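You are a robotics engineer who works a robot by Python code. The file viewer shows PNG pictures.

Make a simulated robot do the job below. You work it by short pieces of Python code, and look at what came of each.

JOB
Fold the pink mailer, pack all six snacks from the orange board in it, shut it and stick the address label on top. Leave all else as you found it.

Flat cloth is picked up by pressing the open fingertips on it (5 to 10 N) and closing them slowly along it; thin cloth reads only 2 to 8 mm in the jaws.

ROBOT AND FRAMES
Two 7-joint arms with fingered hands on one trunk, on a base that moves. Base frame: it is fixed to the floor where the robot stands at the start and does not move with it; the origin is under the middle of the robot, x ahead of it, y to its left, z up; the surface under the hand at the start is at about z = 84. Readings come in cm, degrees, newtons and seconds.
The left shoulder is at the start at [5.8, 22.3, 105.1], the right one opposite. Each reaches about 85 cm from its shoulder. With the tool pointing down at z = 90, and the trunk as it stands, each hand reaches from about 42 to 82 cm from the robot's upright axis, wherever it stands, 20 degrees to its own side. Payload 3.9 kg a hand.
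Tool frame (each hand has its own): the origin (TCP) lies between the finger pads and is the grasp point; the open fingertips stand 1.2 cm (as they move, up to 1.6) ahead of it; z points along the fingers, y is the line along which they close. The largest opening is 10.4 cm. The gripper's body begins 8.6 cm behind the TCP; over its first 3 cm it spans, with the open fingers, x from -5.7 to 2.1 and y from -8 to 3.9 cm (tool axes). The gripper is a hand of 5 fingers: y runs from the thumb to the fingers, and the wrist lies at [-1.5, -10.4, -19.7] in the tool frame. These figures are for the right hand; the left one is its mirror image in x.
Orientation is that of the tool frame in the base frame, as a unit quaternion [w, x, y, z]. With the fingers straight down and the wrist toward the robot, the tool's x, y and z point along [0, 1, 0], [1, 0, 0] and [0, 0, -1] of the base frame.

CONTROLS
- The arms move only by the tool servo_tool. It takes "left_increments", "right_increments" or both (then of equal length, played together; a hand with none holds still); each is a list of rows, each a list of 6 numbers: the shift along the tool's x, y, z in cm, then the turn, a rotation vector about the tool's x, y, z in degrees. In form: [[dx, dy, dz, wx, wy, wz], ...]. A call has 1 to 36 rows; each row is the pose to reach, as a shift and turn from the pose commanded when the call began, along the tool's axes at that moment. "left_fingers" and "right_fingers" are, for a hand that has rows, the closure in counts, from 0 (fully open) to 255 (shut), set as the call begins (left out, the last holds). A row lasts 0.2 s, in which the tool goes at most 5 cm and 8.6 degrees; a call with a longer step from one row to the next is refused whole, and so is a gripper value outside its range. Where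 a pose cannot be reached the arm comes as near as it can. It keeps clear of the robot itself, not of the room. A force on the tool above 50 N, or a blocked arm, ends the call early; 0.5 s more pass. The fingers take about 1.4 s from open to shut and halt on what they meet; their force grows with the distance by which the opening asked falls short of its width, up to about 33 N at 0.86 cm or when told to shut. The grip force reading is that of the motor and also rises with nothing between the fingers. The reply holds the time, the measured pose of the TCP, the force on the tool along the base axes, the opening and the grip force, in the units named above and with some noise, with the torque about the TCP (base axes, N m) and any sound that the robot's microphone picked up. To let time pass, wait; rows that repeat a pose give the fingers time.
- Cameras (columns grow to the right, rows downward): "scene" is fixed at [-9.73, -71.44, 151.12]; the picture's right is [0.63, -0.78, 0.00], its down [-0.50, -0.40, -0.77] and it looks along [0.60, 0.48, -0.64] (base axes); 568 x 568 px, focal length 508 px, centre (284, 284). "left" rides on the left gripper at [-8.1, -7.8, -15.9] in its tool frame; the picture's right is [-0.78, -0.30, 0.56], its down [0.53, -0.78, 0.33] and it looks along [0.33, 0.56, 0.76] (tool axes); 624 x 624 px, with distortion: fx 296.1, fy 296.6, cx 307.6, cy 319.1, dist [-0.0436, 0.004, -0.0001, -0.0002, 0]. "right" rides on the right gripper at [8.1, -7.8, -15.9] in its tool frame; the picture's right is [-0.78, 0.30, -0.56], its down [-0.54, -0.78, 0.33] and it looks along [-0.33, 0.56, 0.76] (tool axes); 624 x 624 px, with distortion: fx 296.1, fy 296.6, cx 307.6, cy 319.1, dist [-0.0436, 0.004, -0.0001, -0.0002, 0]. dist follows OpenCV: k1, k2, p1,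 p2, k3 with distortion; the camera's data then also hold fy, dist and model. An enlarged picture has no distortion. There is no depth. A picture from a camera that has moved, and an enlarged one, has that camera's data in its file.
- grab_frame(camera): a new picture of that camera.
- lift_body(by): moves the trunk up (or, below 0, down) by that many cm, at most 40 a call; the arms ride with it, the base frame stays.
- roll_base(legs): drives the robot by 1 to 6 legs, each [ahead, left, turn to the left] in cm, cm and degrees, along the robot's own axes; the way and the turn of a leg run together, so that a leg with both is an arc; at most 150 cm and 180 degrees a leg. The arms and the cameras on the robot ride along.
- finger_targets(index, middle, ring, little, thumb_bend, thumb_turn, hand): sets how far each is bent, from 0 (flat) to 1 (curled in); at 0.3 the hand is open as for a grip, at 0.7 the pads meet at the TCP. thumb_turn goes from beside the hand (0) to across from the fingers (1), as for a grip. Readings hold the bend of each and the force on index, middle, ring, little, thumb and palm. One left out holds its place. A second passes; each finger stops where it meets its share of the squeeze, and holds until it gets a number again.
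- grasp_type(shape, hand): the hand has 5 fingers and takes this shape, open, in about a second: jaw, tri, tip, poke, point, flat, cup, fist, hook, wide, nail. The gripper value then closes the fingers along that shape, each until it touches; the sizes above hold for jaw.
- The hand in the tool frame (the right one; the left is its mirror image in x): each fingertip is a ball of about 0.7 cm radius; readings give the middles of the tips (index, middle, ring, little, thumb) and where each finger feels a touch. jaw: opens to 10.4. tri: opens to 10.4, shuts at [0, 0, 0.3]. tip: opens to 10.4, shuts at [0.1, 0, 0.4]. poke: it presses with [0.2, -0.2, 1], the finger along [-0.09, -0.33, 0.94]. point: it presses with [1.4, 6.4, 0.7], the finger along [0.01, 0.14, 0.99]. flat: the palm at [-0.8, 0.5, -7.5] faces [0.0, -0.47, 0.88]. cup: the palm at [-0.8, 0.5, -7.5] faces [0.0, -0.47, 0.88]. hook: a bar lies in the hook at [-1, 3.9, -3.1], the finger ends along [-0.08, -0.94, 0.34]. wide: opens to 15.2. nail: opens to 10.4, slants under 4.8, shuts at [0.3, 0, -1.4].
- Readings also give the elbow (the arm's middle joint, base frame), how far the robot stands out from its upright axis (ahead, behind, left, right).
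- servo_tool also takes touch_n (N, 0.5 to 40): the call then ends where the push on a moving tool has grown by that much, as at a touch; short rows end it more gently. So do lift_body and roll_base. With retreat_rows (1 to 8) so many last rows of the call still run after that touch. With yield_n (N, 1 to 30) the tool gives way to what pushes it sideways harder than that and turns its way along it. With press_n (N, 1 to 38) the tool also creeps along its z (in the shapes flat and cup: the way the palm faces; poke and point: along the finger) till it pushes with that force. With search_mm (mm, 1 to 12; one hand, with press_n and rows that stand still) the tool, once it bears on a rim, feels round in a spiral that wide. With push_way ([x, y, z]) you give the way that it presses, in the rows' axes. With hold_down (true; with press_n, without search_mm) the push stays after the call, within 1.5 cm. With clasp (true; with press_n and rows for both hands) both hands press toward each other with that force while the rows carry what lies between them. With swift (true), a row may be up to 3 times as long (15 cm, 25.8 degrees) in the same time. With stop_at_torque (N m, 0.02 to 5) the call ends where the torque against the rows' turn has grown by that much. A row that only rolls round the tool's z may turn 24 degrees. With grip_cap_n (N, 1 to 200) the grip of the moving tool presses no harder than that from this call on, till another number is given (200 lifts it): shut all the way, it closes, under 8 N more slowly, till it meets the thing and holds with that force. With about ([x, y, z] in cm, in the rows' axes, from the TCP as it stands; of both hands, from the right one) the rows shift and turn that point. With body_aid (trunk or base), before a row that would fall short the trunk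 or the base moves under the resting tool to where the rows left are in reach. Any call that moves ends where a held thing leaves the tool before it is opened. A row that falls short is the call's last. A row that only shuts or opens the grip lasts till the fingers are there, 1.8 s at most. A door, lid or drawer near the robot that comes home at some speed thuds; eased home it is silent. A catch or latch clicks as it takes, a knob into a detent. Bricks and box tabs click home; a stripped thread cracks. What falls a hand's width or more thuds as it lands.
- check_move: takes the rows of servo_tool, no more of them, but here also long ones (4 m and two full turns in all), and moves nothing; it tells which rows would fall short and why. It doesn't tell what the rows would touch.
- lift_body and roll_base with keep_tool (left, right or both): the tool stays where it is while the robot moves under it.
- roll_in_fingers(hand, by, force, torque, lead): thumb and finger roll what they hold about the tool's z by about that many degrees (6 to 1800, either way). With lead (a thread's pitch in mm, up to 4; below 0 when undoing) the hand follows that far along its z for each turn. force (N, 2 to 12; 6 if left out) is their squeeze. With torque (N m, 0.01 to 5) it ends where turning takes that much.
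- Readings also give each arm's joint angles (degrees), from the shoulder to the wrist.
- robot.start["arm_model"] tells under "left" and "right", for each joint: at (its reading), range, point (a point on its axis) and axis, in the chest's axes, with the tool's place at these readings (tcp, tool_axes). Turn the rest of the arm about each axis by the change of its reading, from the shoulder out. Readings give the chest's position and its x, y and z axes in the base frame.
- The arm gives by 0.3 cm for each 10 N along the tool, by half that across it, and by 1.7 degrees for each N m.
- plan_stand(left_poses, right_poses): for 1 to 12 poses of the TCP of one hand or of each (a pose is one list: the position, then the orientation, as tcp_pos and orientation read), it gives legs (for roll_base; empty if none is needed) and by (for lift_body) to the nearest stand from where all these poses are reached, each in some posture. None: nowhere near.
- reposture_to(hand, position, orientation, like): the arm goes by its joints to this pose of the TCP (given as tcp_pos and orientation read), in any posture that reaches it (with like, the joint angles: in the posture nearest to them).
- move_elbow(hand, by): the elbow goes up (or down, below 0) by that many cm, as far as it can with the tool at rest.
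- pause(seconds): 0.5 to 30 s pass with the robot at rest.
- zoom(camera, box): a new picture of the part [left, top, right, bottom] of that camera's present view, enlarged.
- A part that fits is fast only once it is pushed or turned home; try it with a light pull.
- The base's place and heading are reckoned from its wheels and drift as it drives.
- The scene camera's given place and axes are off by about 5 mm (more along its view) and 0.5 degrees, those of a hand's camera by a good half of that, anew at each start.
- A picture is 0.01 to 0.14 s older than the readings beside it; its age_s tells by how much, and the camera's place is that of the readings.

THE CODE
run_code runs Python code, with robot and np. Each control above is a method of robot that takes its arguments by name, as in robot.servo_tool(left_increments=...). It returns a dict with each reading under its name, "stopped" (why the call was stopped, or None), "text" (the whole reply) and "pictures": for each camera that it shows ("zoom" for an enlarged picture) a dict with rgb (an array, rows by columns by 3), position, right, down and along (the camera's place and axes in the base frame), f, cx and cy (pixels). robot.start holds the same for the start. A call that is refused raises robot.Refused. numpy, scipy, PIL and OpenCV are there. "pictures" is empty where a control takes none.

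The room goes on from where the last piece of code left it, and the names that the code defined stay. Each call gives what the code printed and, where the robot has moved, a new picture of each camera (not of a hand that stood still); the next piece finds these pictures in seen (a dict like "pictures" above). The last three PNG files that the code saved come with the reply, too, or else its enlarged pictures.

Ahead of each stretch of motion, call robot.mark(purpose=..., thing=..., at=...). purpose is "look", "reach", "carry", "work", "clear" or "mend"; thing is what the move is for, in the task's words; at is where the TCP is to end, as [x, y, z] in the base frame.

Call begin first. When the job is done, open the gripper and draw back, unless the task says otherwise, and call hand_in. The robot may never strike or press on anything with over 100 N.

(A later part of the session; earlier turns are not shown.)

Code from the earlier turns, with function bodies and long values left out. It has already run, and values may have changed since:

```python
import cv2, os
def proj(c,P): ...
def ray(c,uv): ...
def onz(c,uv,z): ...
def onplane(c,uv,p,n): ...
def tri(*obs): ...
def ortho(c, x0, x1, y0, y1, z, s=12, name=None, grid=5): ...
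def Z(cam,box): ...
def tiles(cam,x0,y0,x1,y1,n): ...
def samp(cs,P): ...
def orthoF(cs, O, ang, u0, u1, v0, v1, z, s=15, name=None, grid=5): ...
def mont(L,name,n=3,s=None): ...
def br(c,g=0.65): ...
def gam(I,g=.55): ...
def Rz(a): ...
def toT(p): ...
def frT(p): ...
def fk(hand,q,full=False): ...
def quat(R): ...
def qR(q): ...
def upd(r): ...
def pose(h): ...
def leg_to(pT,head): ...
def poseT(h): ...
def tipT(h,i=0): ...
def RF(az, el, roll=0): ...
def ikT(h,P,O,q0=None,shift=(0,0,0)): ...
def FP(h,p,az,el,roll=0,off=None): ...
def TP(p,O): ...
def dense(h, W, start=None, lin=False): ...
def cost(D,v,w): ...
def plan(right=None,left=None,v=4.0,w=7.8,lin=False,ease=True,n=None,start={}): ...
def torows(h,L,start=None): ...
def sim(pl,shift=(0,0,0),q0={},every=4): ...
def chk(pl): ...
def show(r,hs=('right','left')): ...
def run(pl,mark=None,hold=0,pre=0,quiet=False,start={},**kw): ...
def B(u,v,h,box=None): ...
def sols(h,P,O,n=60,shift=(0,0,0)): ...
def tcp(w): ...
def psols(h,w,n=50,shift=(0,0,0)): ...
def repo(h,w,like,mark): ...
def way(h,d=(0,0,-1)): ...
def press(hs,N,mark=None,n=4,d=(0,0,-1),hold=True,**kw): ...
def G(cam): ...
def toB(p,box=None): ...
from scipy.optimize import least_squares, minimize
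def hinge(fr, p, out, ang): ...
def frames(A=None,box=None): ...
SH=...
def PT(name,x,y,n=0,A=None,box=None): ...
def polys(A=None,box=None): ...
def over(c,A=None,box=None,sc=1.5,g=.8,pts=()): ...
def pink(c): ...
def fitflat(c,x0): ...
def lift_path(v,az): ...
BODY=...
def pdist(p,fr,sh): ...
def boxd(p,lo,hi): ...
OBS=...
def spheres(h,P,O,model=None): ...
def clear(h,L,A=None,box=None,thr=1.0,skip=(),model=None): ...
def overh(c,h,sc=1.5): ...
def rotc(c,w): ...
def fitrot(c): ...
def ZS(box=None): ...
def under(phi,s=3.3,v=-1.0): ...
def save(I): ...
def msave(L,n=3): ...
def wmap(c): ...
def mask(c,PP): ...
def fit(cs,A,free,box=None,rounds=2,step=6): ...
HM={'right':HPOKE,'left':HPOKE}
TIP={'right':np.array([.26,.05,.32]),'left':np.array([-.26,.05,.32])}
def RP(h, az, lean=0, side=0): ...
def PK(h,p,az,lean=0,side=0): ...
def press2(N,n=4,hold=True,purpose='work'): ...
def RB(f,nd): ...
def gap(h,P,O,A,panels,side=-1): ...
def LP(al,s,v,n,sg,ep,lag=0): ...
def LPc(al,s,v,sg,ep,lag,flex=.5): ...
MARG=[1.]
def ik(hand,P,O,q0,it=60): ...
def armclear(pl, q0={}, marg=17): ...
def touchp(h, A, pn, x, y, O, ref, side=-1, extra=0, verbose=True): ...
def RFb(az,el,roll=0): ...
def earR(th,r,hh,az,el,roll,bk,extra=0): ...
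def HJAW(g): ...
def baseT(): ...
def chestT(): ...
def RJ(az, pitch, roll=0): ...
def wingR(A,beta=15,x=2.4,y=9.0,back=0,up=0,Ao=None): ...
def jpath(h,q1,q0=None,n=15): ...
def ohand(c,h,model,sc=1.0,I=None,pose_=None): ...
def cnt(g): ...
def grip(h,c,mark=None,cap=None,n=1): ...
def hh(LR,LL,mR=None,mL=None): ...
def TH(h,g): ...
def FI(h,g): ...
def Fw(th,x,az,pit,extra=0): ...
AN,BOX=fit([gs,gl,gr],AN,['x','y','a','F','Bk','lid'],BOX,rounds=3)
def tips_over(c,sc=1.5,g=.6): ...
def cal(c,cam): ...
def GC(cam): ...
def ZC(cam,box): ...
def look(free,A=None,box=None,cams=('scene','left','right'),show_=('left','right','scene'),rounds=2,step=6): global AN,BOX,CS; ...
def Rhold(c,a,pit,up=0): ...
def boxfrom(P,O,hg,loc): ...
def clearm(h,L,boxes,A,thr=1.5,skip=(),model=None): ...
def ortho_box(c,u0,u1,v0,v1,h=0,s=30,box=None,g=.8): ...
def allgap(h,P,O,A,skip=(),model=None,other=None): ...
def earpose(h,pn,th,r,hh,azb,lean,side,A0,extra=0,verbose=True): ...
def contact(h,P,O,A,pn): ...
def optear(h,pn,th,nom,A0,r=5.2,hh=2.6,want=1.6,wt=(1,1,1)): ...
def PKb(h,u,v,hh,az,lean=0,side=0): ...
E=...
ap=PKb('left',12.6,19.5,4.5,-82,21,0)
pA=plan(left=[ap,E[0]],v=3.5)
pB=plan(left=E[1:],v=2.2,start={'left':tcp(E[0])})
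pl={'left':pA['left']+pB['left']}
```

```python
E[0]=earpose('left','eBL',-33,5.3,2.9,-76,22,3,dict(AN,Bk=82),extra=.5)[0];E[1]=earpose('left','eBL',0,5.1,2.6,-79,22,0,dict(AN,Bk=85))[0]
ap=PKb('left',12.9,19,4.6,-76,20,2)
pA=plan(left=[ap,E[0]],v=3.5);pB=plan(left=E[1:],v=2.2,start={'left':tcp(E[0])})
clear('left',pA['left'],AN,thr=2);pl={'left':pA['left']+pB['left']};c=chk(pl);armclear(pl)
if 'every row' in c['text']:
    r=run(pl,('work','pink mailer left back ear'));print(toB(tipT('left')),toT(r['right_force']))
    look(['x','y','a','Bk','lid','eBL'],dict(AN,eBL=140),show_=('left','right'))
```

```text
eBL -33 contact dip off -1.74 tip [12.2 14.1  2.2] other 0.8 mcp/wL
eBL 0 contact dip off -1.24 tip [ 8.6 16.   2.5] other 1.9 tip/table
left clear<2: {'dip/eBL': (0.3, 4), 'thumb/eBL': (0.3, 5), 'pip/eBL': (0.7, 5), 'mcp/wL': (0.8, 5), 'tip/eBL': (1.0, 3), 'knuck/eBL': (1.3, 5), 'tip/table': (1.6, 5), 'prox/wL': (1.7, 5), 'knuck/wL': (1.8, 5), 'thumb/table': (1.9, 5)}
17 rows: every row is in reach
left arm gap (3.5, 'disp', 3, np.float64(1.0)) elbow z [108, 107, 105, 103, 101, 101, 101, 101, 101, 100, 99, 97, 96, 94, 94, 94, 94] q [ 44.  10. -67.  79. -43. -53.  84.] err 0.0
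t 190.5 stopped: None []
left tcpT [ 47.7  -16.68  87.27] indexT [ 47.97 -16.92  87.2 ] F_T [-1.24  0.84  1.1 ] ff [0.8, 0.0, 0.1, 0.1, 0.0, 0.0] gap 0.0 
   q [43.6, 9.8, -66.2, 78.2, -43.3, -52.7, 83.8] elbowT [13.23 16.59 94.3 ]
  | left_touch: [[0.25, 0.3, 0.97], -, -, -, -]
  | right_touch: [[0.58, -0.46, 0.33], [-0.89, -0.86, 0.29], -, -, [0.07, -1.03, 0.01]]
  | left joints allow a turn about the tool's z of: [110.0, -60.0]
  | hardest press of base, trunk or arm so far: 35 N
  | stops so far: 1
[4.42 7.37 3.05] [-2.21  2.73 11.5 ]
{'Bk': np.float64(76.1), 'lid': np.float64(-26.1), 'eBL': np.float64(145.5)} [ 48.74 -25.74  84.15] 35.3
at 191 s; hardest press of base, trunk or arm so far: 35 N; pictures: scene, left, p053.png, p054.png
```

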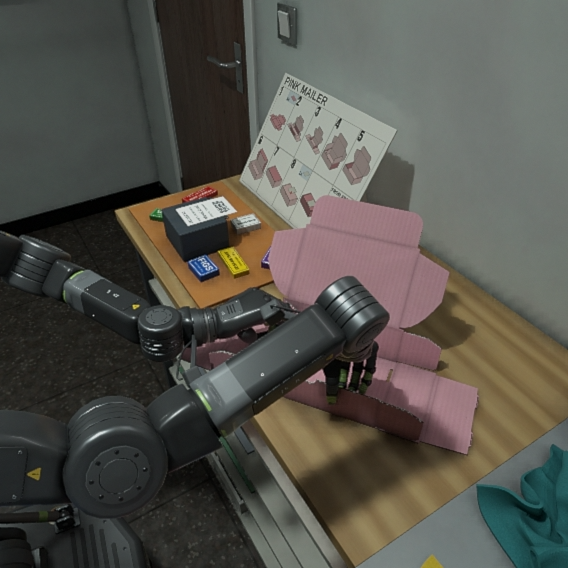

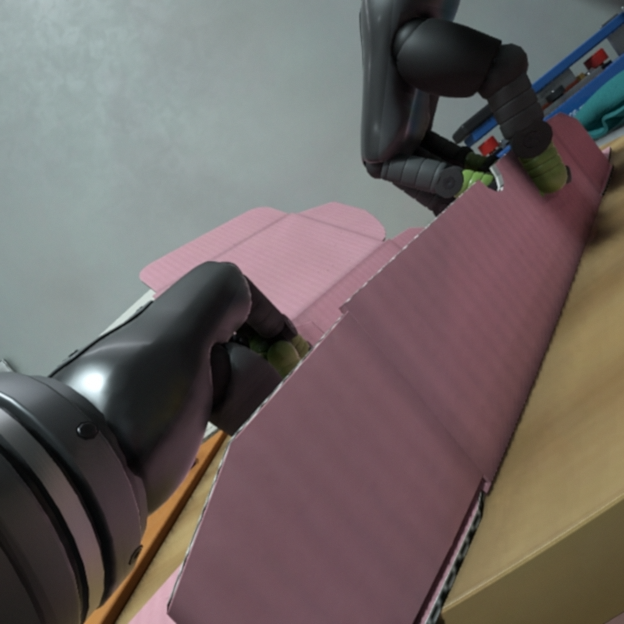

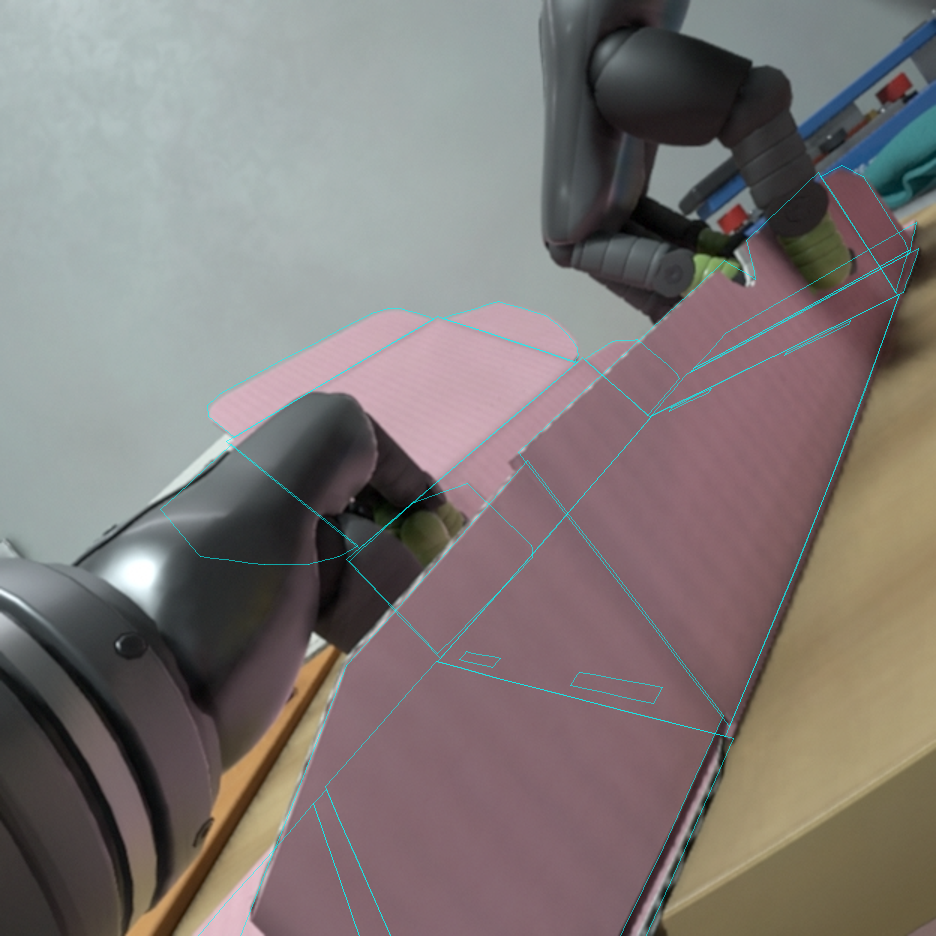

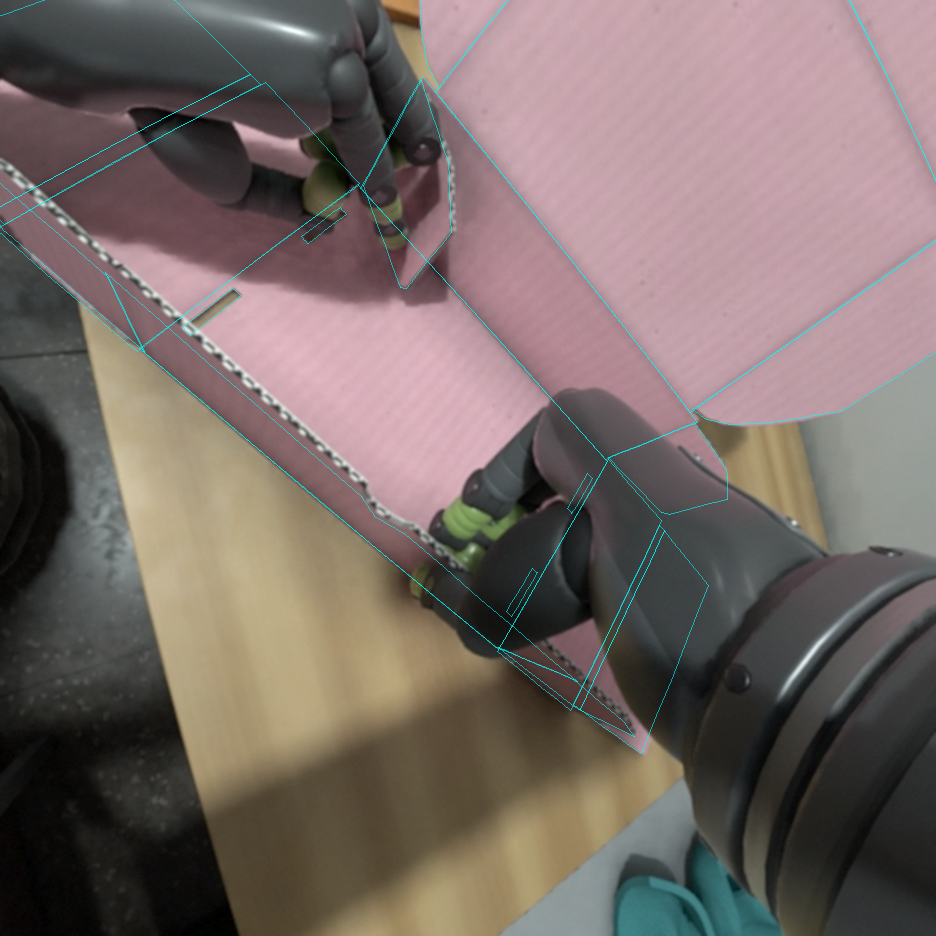

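```python
BOX={'c':np.array([48.65,-25.58,84.15]),'a':35.2};AN.update(Bk=80,eBL=70)
TH_=[(0,5.0,4.0,-72,8,0,.6),(22,5.0,3.9,-74,10,0,0),(45,5.0,3.8,-77,13,3,0),(68,4.9,3.8,-82,16,8,0),(90,4.8,3.8,-88,19,12,0),(120,4.7,3.7,-97,20,8,0),(147,4.6,3.7,-105,20,0,0)]
E=[earpose('left','eFL',th,r,hh,az,ln,sd,AN,extra=ex) for th,r,hh,az,ln,sd,ex in TH_]
for w,A in E: clear('left',[tcp(w)],A,thr=1.0)
ap=[PKb('left',2,11.5,4,-58,26,3),PKb('left',-2.5,18,5.2,-68,16,0),PKb('left',-7.3,19.6,5,-72,9,0)]
pA=plan(left=ap+[E[0][0]],v=3.2);pB=plan(left=[e[0] for e in E[1:]],v=2.2,start={'left':tcp(E[0][0])})
clear('left',pA['left'],AN,thr=1.5,skip=('eBL',));pl={'left':pA['left']+pB['left']};hh([poseT('right')],pl['left'],HJAW(0));c=chk(pl);armclear(pl)
```

```text
eFL 0 contact dip off -0.90 tip [-8.7 15.9  4. ] other 3.4 tip/sL
eFL 22 contact tip off -0.84 tip [-6.1 15.8  3.9] other 3.1 tip/sL
eFL 45 contact tip off -0.84 tip [-4.2 15.   3.9] other 3.0 tip/sL
eFL 68 contact tip off -0.85 tip [-2.9 13.5  3.9] other 1.4 knuck/eBL
eFL 90 contact tip off -0.85 tip [-2.4 11.7  3.9] other 0.7 knuck/eBL
eFL 120 contact tip off -0.85 tip [-2.7  9.2  3.8] other 2.3 knuck/eBL
eFL 147 contact tip off -0.85 tip [-3.9  7.5  3.8] other 2.4 tip/F
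left clear<1: {'dip/eFL': (0.6, 0), 'tip/eFL': (0.7, 0), 'knuck/eFL': (0.8, 0)}
left clear<1: {'tip/eFL': (0.0, 0), 'dip/eFL': (0.1, 0), 'knuck/eFL': (0.9, 0)}
left clear<1: {'tip/eFL': (0.0, 0), 'dip/eFL': (0.3, 0)}
left clear<1: {'tip/eFL': (0.1, 0), 'dip/eFL': (0.4, 0)}
left clear<1: {'tip/eFL': (0.1, 0), 'dip/eFL': (0.5, 0), 'knuck/eBL': (0.7, 0)}
left clear<1: {'tip/eFL': (0.1, 0), 'dip/eFL': (0.4, 0)}
left clear<1: {'tip/eFL': (0.1, 0), 'dip/eFL': (0.4, 0)}
left clear<1.5: {'tip/eFL': (0.6, 7), 'dip/eFL': (0.6, 8), 'knuck/eFL': (0.8, 8), 'knuck/wL': (1.3, 0)}
hand-hand gap (7.1, 'imcp', 'knuck', 17)
18 rows: every row is in reach
left arm gap (6.4, 'board', 17, np.float64(1.0)) elbow z [94, 94, 95, 97, 98, 99, 99, 98, 98, 99, 99, 100, 101, 101, 103, 105, 106, 106] q [ 72.  22. -97.  70.  11.  14.  65.] err 0.0
at 191 s; hardest press of base, trunk or arm so far: 35 N; pictures: scene
```

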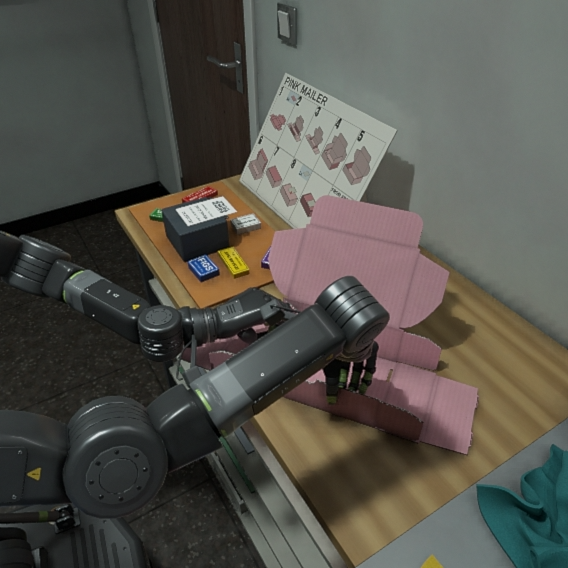

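```python
ap[2]=PKb('left',-7.3,20,5.2,-72,9,0)
pA=plan(left=ap+[E[0][0]],v=3.2);clear('left',pA['left'],AN,thr=1.5,skip=('eBL',))
r=run(pA,('reach','pink mailer left front ear'));print(toB(tipT('left')),toT(r['right_force']))
look(['Bk','lid','eBL'],dict(AN,eBL=70),show_=('left','right'),step=10)
```

```text
left clear<1.5: {'tip/eFL': (0.6, 7), 'dip/eFL': (0.6, 8), 'knuck/eFL': (0.8, 8), 'knuck/wL': (1.3, 0)}
t 193.3 stopped: None []
left tcpT [ 32.47 -17.33  88.3 ] indexT [ 32.43 -17.56  88.02] F_T [-0.22  0.35 -0.6 ] ff [0.0, 0.1, 0.1, 0.0, 0.0, 0.1] gap 0.0 
   q [51.4, 26.9, -76.6, 111.1, 1.2, -54.5, 65.6] elbowT [15.58 25.67 98.64]
  | right_touch: [[0.6, -0.5, 0.32], [-0.86, -0.89, 0.25], -, -, [0.06, -1.02, 0.12]]
  | left joints allow a turn about the tool's z of: [210.0, -100.0]
  | hardest press of base, trunk or arm so far: 35 N
  | stops so far: 1
[-8.63 15.9   3.87] [-0.43  2.18 11.9 ]
{'Bk': np.float64(76.5), 'lid': np.float64(-26.2), 'eBL': np.float64(81.0)} [ 48.65 -25.58  84.15] 35.2
at 193 s; hardest press of base, trunk or arm so far: 35 N; pictures: scene, left, p055.png, p056.png
```

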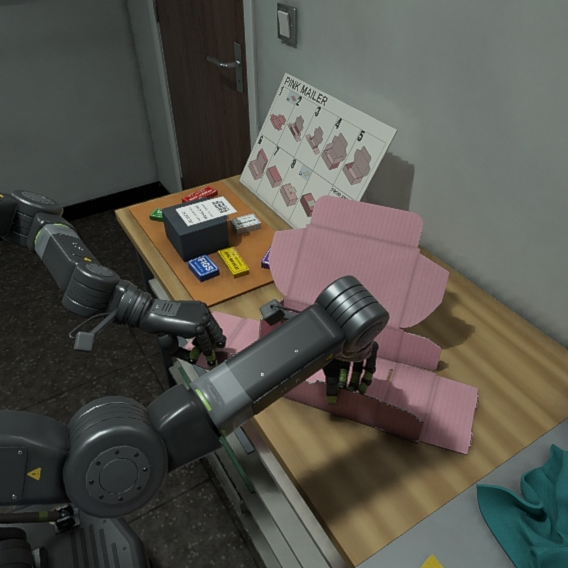

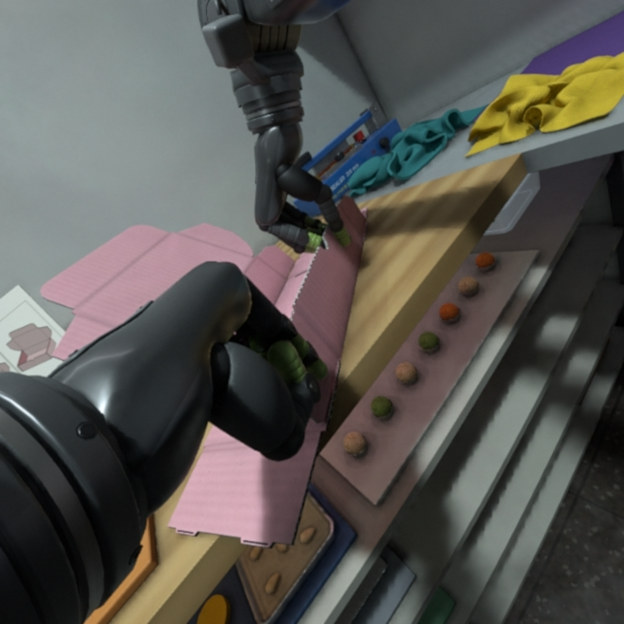

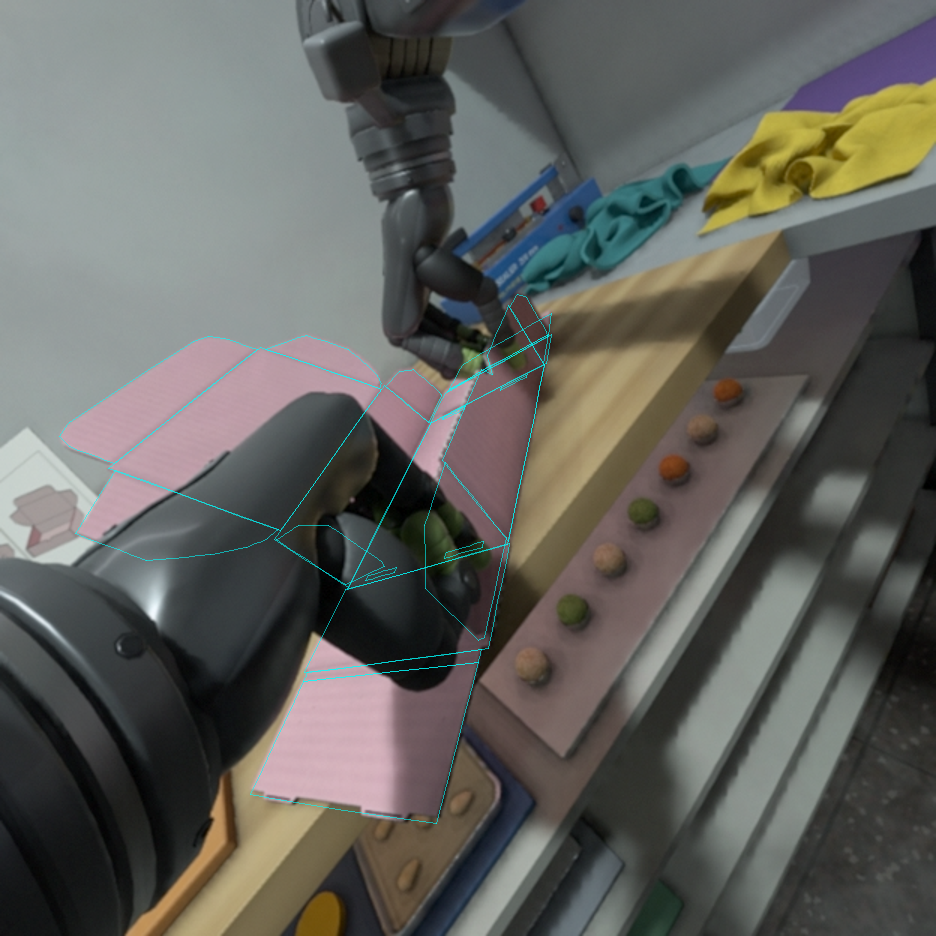

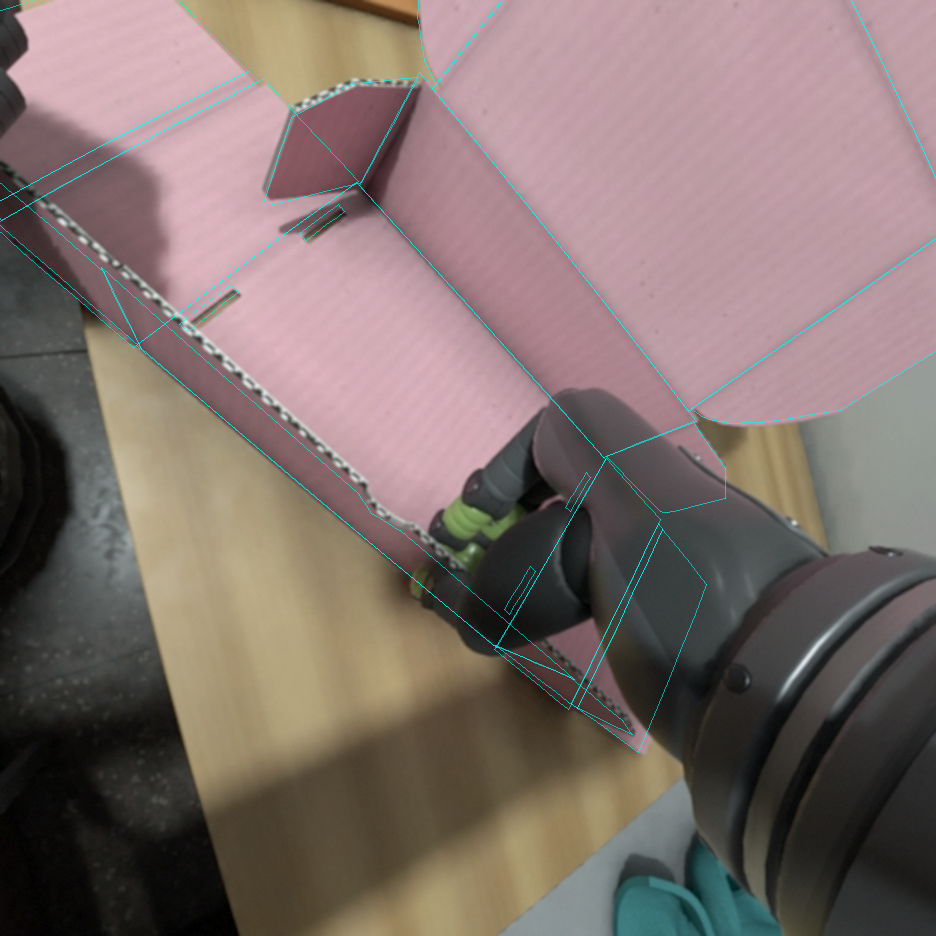

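```python
from scipy.optimize import brentq
def finger(mcp,tip,Ls,nm):
    mcp=np.array(mcp,float);tip=np.array(tip,float);d=tip-mcp;ch=np.hypot(d[1],d[2]);Ls=np.array(Ls)
    def pts(b):
        a=np.array([0,-b,-1.85*b]);return np.cumsum(np.stack([Ls*np.sin(a),Ls*np.cos(a)],1),0)
    b=brentq(lambda b:np.linalg.norm(pts(b)[-1])-ch,0,1.6) if ch<Ls.sum() else 0
    p=pts(b);t=np.arctan2(d[1],d[2])-np.arctan2(*p[-1]);R=np.array([[np.cos(t),np.sin(t)],[-np.sin(t),np.cos(t)]]);p=p@R.T*ch/np.linalg.norm(p[-1])
    J=[mcp+np.array([d[0]*f,*q]) for f,q in zip((.5,.8,1),p)]
    return [(nm+'tip',tuple(J[2]),.7),(nm+'dip',tuple(J[1]),.8),(nm+'mid',tuple((J[0]+J[1])/2),.8),(nm+'pip',tuple(J[0]),.9),(nm+'prox',tuple((J[0]+mcp)/2),.85),(nm+'mcp',tuple(mcp),1.1)]
def HJAW(g):
    t=g/2+.62;k=g/10.4;L=list(BODY)+[('palm',(0,.8,-8.6),1.7),('palm',(-3.5,.8,-8.8),1.7)]
    L+=finger((.7,3,-6.7),(.6,t,.35),(3.7,2.3,1.8),'i')+finger((-1.1,3,-6.5),(-1.1,t,.4),(4.3,2.7,1.9),'m')+finger((-2.8,3,-6.7),(-2.75,t+.2,0),(3.8,2.4,1.8),'r')+finger((-4.6,2.8,-7.3),(-4.3,t+.3,-1.25-.7*k*k),(3,1.9,1.7),'l')
    tip=np.array([0,-t-.2,.25]);mc=np.array([.9,-4.5-.6*k,-5.4]);ip=tip+(mc-tip)*.38+np.array([0,-.55+.3*k,0])
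    L+=[('ttip',tuple(tip),.75),('td',tuple((tip+ip)/2),.8),('tip2',tuple(ip),.95),('tp',tuple((ip+mc)/2),.95),('tmcp',tuple(mc),1.15),('tmeta',(.9,-3.7,-7.5),1.7),('tbase',(.8,-2.6,-9.6),1.6)]
    return L
M=HJAW(0);M=[(n,(c[0],c[1]-.72*(1 if c[2]>-1 else .4 if c[2]>-4 else 0),c[2]),r) for n,c,r in M]
zl=ZC('left',[230,110,390,270]);save(ohand(zl,'right',M,1.4))
```

```text
at 193 s; hardest press of base, trunk or arm so far: 35 N; pictures: p057.png
```

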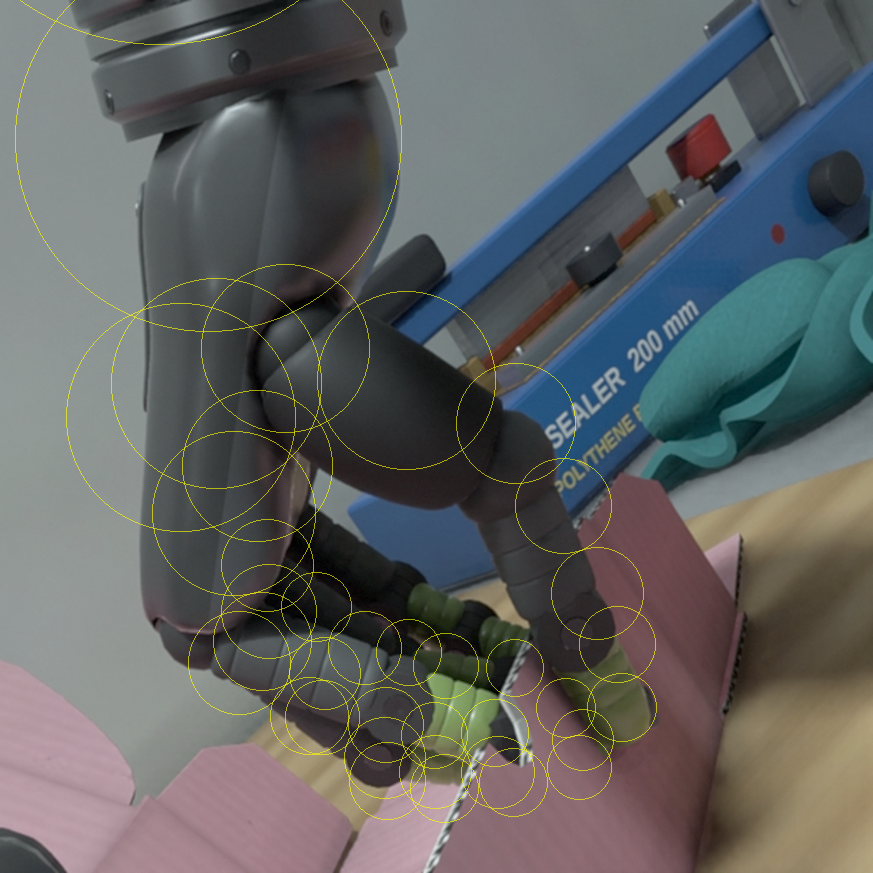

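```python
from functools import lru_cache
@lru_cache(None)
def HJ(g):
    t=g/2+.62;k=g/10.4;L=list(BODY)+[('palm',(0,1.6,-8.6),1.8),('palm',(-3.5,1.6,-8.8),1.8)]
    L+=finger((.7,3.1,-7.1),(.6,t,.35),(4.0,2.3,1.8),'i')+finger((-1.1,3.1,-6.9),(-1.1,t,.4),(4.5,2.7,1.9),'m')+finger((-2.8,3.1,-7.1),(-2.75,t+.2,0),(4.1,2.4,1.8),'r')+finger((-4.6,2.8,-7.6),(-4.3,t+.3,-1.25-.7*k*k),(3.2,1.9,1.7),'l')
    tip=np.array([0,-t-.2,.25]);mc=np.array([.9,-4.3-.8*k,-5.4]);ip=tip+(mc-tip)*.38+np.array([0,-.35+.1*k,0])
    L+=[('ttip',tuple(tip),.75),('td',tuple((tip+ip)/2),.8),('tip2',tuple(ip),.95),('tp',tuple((ip+mc)/2),.95),('tmcp',tuple(mc),1.15),('tmeta',(.9,-3.3,-7.3),1.7),('tbase',(.8,-2.2,-9.3),1.6)]
    return L
def HJAW(g): return HJ(round(float(g),1))
def sidegeo(s,r):
    s,r=np.radians([s,r]);d=lambda a:np.array([np.cos(a),np.sin(a)])
    p0=np.array([11.1,0]);p1=p0+6.5*d(s);p2=p1+.62*d(s+r/2);p3=p2+6.3*d(s+r);return p0,p1,p2,p3
def sidesim(h,L,gs_,kr=.5,box=None,verbose=True,every=1):
    # frictionless quasi-static 2D model; the panel is always pushed on its outer face
    sg=1 if h=='left' else -1;st=np.array([0.,0.]);out=[]
    for k,((P,O),g) in enumerate(zip(L,gs_)):
        S=[(n,toB(c,box),r) for n,c,r in spheres(h,P,O,HJAW(g))];S=[(n,np.array([sg*c[1],c[2]]),r) for n,c,r in S if abs(c[0])<6.9+.5*r]
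        C=np.array([x[1] for x in S]);R=np.array([x[2] for x in S])+.12
        def pen(x):
            p=sidegeo(*x);o=[]
            for a,b in((p[0],p[1]),(p[1],p[2]),(p[2],p[3])):
                e=b-a;t=np.clip((C-a)@e/(e@e),0,1);o.append(R-np.linalg.norm(C-a-t[:,None]*e,axis=1))
            return np.array(o)
        f=lambda x:(x[0]**2+kr*x[1]**2)*1e-4+30*np.sum(np.maximum(pen(x),0)**2)+.05*max(0,x[0]-90.5)**2+.05*min(0,x[0])**2
        for it in range(60):
            res=minimize(f,st,method='L-BFGS-B',bounds=[(st[0]-1.5,st[0]+1.5),(st[1]-3,st[1]+3)]);d=np.abs(res.x-st).max();st=res.x
            if d<.3:break
        pe=pen(st);con=[S[j][0]+'/'+'s_r'[i] for i,j in zip(*np.where(pe>-.03))];out.append(st.copy())
        if verbose and k%every==0:print(k,'s %.0f r %.0f'%tuple(st),'edge',sidegeo(*st)[3].round(1),con,'pen %.2f'%pe.max())
    return out
def SW(h,u,v,hh,azb,pit,g,ref='F'):
    sg=1 if h=='left' else -1
    return (B(u,sg*v,hh),RJ(sg*azb+BOX['a'],pit),FI(h,g) if ref=='F' else TH(h,g))
g=5
S0=SW('left',-4.2,21.9,-4.6,-72,18,g)
S1=[SW('left',-4.0,21.7,1,-74,18,g),SW('left',-3.4,19.8,6.3,-80,22,g),SW('left',-2,16,8.6,-87,27,g),SW('left',-1.2,12.1,4.6,-90,33,g,'T'),SW('left',-1.2,12.05,4.6,-90,60,g,'T'),SW('left',-1.2,12.05,3.8,-90,80,g,'T'),SW('left',-1.2,12.05,2.8,-90,90,g,'T')]
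fine=plan(left=S1,start={'left':tcp(S0)},n=90,ease=False)['left']
for kr in(.5,3):print(kr);o=sidesim('left',[tcp(S0)]+fine,[g]*91,kr,every=5)
clear('left',[tcp(S0)],dict(AN,eFL=82),thr=1.5,model=HJAW(g));clear('left',fine,dict(AN,eFL=90,eBL=90),thr=1.5,model=HJAW(g),skip=('sL','rL','eFL','eBL'))
```

```text
0.5
0 s 0 r 0 edge [24.5  0. ] [] pen -0.17
5 s 8 r 8 edge [24.2  2.8] ['mpip/r'] pen 0.00
10 s 15 r 16 edge [23.3  5.2] ['mpip/r'] pen 0.00
15 s 25 r 22 edge [21.7  7.8] ['mdip/r'] pen 0.00
20 s 34 r 33 edge [19.3  9.9] ['mdip/r'] pen 0.00
25 s 44 r 42 edge [16.5 11.3] ['itip/r', 'mdip/r'] pen 0.00
30 s 61 r 46 edge [12.5 12.3] ['itip/r', 'mtip/r'] pen 0.00
35 s 57 r 84 edge [ 9.6 10. ] ['ttip/s', 'itip/r', 'mtip/r'] pen 0.00
40 s 88 r 56 edge [ 6.  10.8] ['ttip/s', 'mtip/r'] pen 0.00
45 s 89 r 64 edge [ 5.4 10. ] ['ttip/s', 'mtip/r'] pen 0.00
50 s 89 r 72 edge [5.  9.1] ['ttip/s', 'mtip/r'] pen 0.00
55 s 89 r 79 edge [4.7 8.3] ['ttip/s', 'mtip/r'] pen 0.00
60 s 89 r 87 edge [4.5 7.5] ['ttip/s', 'mtip/r'] pen 0.00
65 s 89 r 94 edge [4.5 6.6] ['ttip/s', 'mtip/r'] pen 0.00
70 s 89 r 102 edge [4.6 5.7] ['ttip/s', 'mtip/r'] pen 0.00
75 s 89 r 111 edge [4.8 4.7] ['ttip/s', 'mtip/r'] pen 0.00
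80 s 88 r 120 edge [5.2 3.8] ['ttip/s', 'mtip/r'] pen 0.00
85 s 88 r 129 edge [5.7 3. ] ['ttip/s', 'mtip/r'] pen 0.00
90 s 88 r 138 edge [6.3 2.3] ['ttip/s', 'itip/r', 'mtip/r'] pen 0.01
3
0 s 0 r 0 edge [24.5  0. ] [] pen -0.17
5 s 11 r 2 edge [24.2  2.8] ['mpip/r'] pen 0.00
10 s 22 r 4 edge [23.4  5.3] ['mpip/r'] pen 0.00
15 s 33 r 5 edge [22.1  7.7] ['mdip/r', 'mmid/r'] pen 0.00
20 s 46 r 7 edge [19.8 10.1] ['mdip/r'] pen 0.00
25 s 59 r 8 edge [17.1 11.9] ['mdip/r'] pen 0.00
30 s 74 r 10 edge [13.7 13.1] ['mdip/r'] pen 0.00
35 s 90 r 9 edge [10.  13.3] ['itip/r', 'mtip/r'] pen 0.00
40 s 91 r 49 edge [ 5.9 11.1] ['mtip/r'] pen 0.01
45 s 91 r 59 edge [ 5.2 10.2] ['mtip/r'] pen 0.01
50 s 91 r 68 edge [4.8 9.3] ['mtip/r'] pen 0.01
55 s 91 r 76 edge [4.5 8.4] ['mtip/r'] pen 0.01
60 s 91 r 84 edge [4.3 7.5] ['mtip/r'] pen 0.01
65 s 91 r 92 edge [4.3 6.6] ['mtip/r'] pen 0.01
70 s 91 r 100 edge [4.3 5.7] ['itip/r', 'mtip/r'] pen 0.01
75 s 91 r 110 edge [4.6 4.6] ['itip/r', 'mtip/r'] pen 0.01
80 s 91 r 119 edge [5.  3.7] ['itip/r', 'mtip/r'] pen 0.01
85 s 91 r 128 edge [5.6 2.8] ['itip/r', 'mtip/r'] pen 0.01
90 s 91 r 137 edge [6.2 2.1] ['itip/r', 'mtip/r'] pen 0.01
left clear<1.5: {'mpip/rL': (0.2, 0), 'rtip/table': (0.5, 0), 'ltip/table': (0.6, 0), 'rpip/rL': (0.7, 0), 'rdip/table': (1.0, 0), 'ipip/rL': (1.1, 0), 'mmid/rL': (1.1, 0), 'rmid/rL': (1.1, 0), 'mtip/table': (1.2, 0), 'mdip/table': (1.4, 0), 'ldip/table': (1.4, 0)}
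left clear<1.5: {'rtip/table': (0.3, 6), 'ltip/table': (0.4, 5), 'rdip/table': (0.9, 1), 'mtip/table': (1.0, 7), 'ldip/table': (1.3, 2), 'mdip/table': (1.4, 4)}
at 193 s; hardest press of base, trunk or arm so far: 35 N; pictures: none, as the robot has not moved
```

```python
AN.update(Bk=76.5,eBL=81)
pB=plan(left=[e[0] for e in E[1:]],v=2.3)
rt=[PKb('left',-2.6,10.5,4.3,-95,20,5),PKb('left',-3,17,6,-82,24,0),TP(B(-7,26.5,4.5),RJ(-66+BOX['a'],62))]
rt[-1]=(rt[-1][0]+rt[-1][1]@TIP['left'],rt[-1][1],TIP['left'])
pC=plan(left=rt,v=3.8,start={'left':pB['left'][-1]})
pl={'left':pB['left']+[pB['left'][-1]]+pC['left']}
clear('left',pB['left'],AN,thr=1.2,skip=('eFL',));clear('left',pC['left'],dict(AN,eFL=85),thr=1.2);clear('left',pC['left'][-1:],dict(AN,eFL=85),thr=3,model=HJAW(10.4))
hh([poseT('right')],pl['left'],HJAW(0));c=chk(pl);armclear(pl);print(pl['left'][-1][0])
```

```text
left clear<1.2: {'knuck/eBL': (0.6, 4)}
left clear<1.2: {'dip/eFL': (-0.6, 1), 'thumb/eFL': (-0.1, 0), 'tip/eFL': (0.2, 1), 'knuck/eBL': (0.4, 1), 'knuck/eFL': (0.9, 1)}
left clear<3: {}
hand-hand gap (7.0, 'imcp', 'knuck', 8)
19 rows: every row is in reach
left arm gap (6.4, 'board', 9, np.float64(1.0)) elbow z [99, 99, 100, 101, 101, 103, 105, 106, 106, 106, 106, 104, 100, 97, 95, 94, 94, 93, 93] q [ 29.  35. -61. 129.  -8. -65.  55.] err 0.0
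[27.65 -7.96 88.65]
at 193 s; hardest press of base, trunk or arm so far: 35 N; pictures: scene
```

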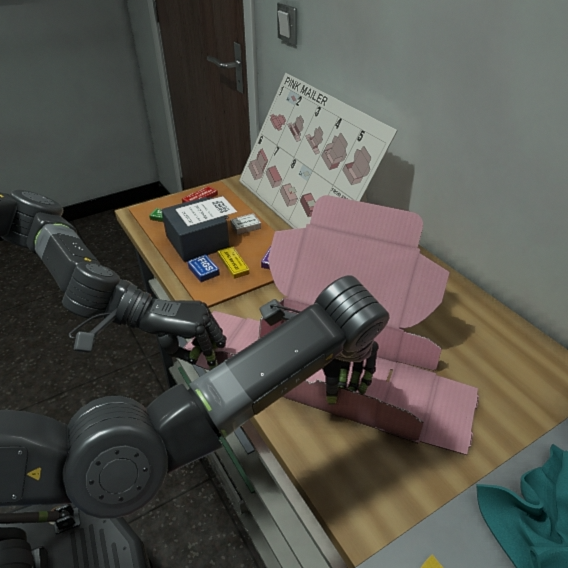

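```python
robot.mark(purpose='work',thing='pink mailer left front ear',at=[round(float(x),1) for x in frT(pB['left'][-1][0])])
r=run(pl);print(toT(r['right_force']),r['right_finger forces'])
if not r['stopped']:
    robot.mark(purpose='reach',thing='pink mailer left side wall',at=[round(float(x),1) for x in pose('left')[0]])
    r=upd(robot.grasp_type(shape='jaw',hand='left'));HM['left']=HJAW(10.4)
look(['x','y','a','F','eFL','eBL','Bk'],dict(AN,eFL=84,F=91),show_=('left','right'))
```

```text
t 198.3 stopped: None []
left tcpT [27.54 -8.01 88.57] indexT [27.54 -8.23 88.28] F_T [-0.45  0.38 -0.2 ] ff [0.1, 0.1, 0.1, 0.0, 0.1, 0.0] gap 0.0 
   q [32.0, 36.3, -63.8, 129.8, -8.4, -65.5, 57.7] elbowT [ 7.57 31.71 94.48]
  | right_touch: [[0.6, -0.5, 0.31], [-1.01, -0.83, 0.36], -, -, [-0.15, -0.99, 0.1]]
  | left joints allow a turn about the tool's z of: [80.0, -90.0]
  | hardest press of base, trunk or arm so far: 35 N
  | stops so far: 1
[ 0.14  1.74 11.9 ] [28.0, 0.5, 0.2, 0.0, 28.1, 0.1]
{'F': np.float64(86.8), 'eFL': np.float64(90.4), 'eBL': np.float64(79.9), 'Bk': np.float64(76.5)} [ 48.89 -25.68  84.15] 35.6
at 201 s; hardest press of base, trunk or arm so far: 35 N; pictures: scene, left, p058.png, p059.png
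```

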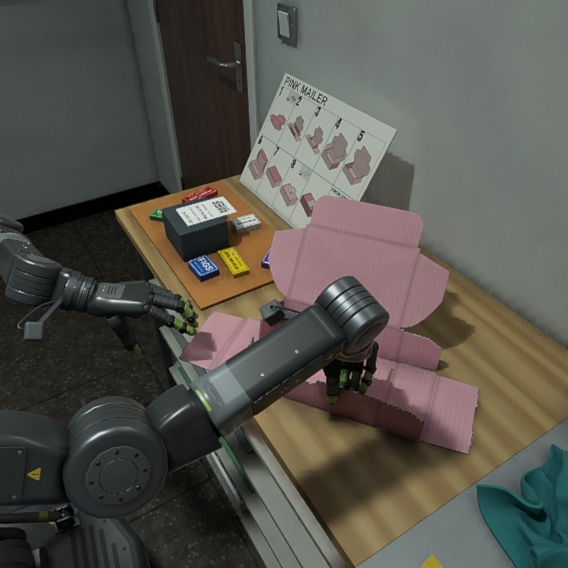

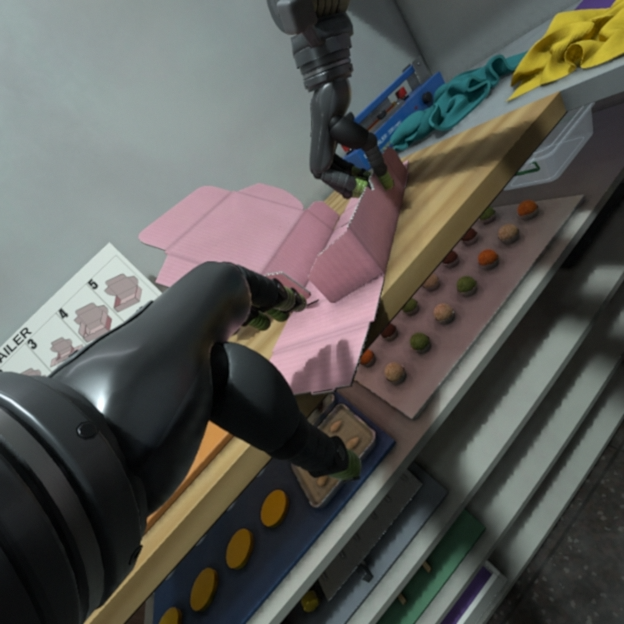

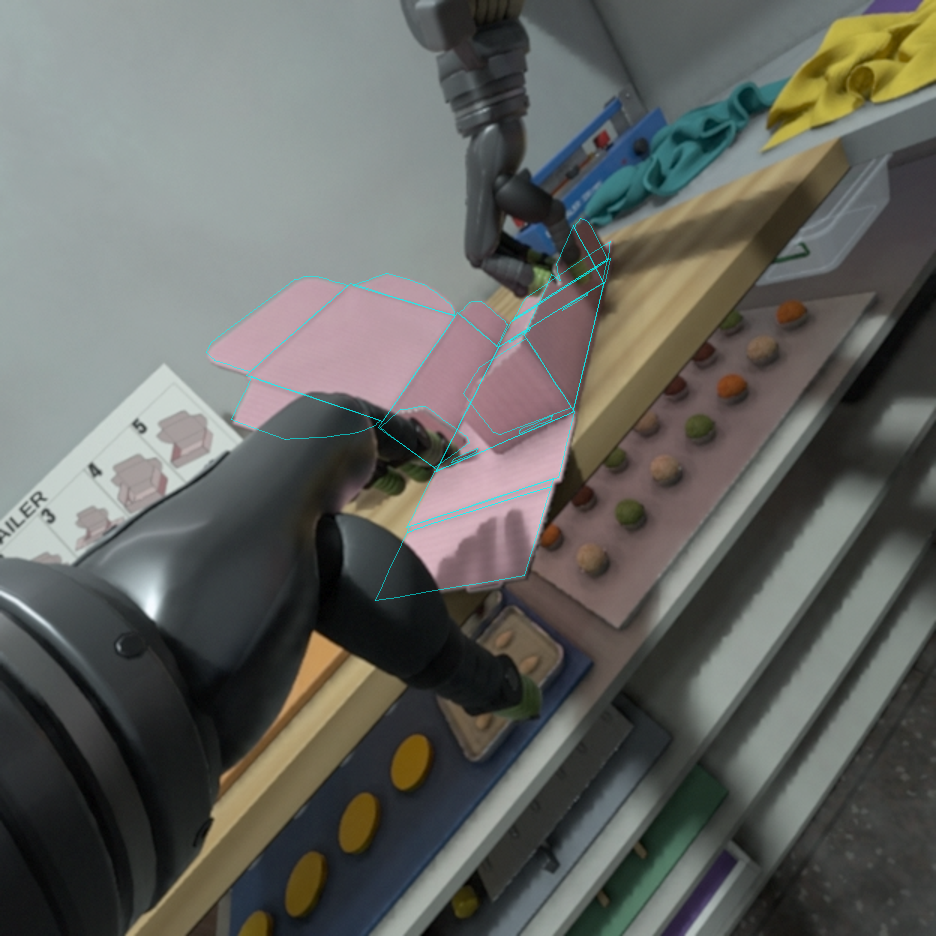

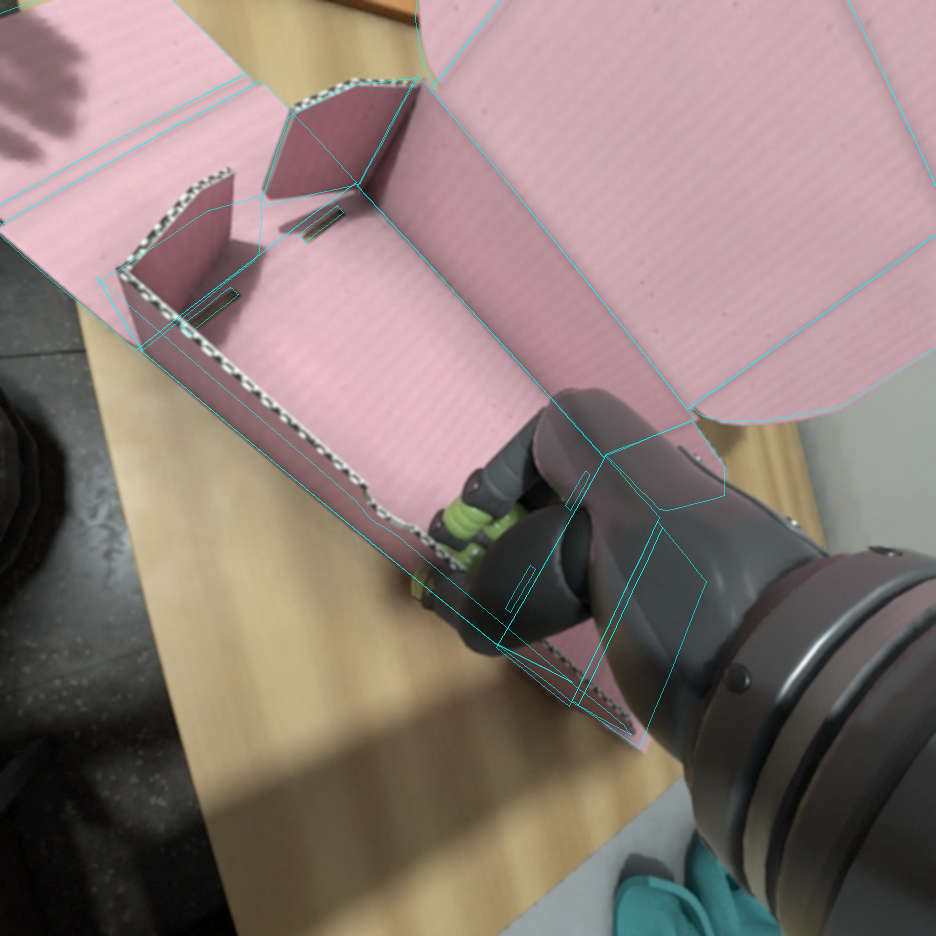

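```python
from scipy.optimize import least_squares
def pfit(obs,A,free,box=None):
    # obs: (camera,(px,py) at 1.5x,panel,x,y)
    b=box or BOX
    def un(x):
        A2=dict(A);c=b['c'].copy();a=b['a']
        for k,v in zip(free,x):
            if k in('x','y','z'):c['xyz'.index(k)]+=v*.15
            elif k=='a':a+=v*.5
            else:A2[k]+=v
        return A2,{'c':c,'a':a}
    def f(x):
        A2,b2=un(x);return np.concatenate([proj(c,frT(PT(pn,px,py,0,A2,b2)))-np.array(uv)/1.5 for c,uv,pn,px,py in obs])
    s=least_squares(f,np.zeros(len(free)));A2,b2=un(s.x);print({k:round(A2[k],1) for k in free if k in A2},b2['c'],round(b2['a'],1),'res',s.fun.round(1));return A2,b2
cr,cl=CS['right'],CS['left']
obs=[(cr,(122,270),'F',6.45,-10.9),(cr,(232,171),'eFL',6.65,4.7),(cr,(140,348),'floor',-7.1,11.1),(cr,(374,507),'F',5.5,0),(cr,(325,224),'floor',3.75,10.52),(cr,(358,187),'floor',7.1,11.1),
     (cl,(500,453),'eFL',6.5,.4),(cl,(574,412),'floor',-7.1,11.1),(cl,(525,575),'rL',6.3,6.55*(1 if toB(PT('rL',6,6,0,AN))[0]<0 else -1))]
AN,BOX=pfit(obs,AN,['x','y','a','F','eFL'])
save(over(cr,AN,BOX));save(over(cl,AN,BOX))
```

```text
{'F': np.float64(93.1), 'eFL': np.float64(74.9)} [ 48.87 -25.87  84.15] 35.1 res [-2.4 -2.8  0.2 -0.4 -0.5  1.4  4.3  1.9 -0.7  1.7 -0.3 -0.1 -0.7 -0.1 -0.5 -0.2 -1.4 -0.4]
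at 201 s; hardest press of base, trunk or arm so far: 35 N; pictures: p060.png, p061.png
```

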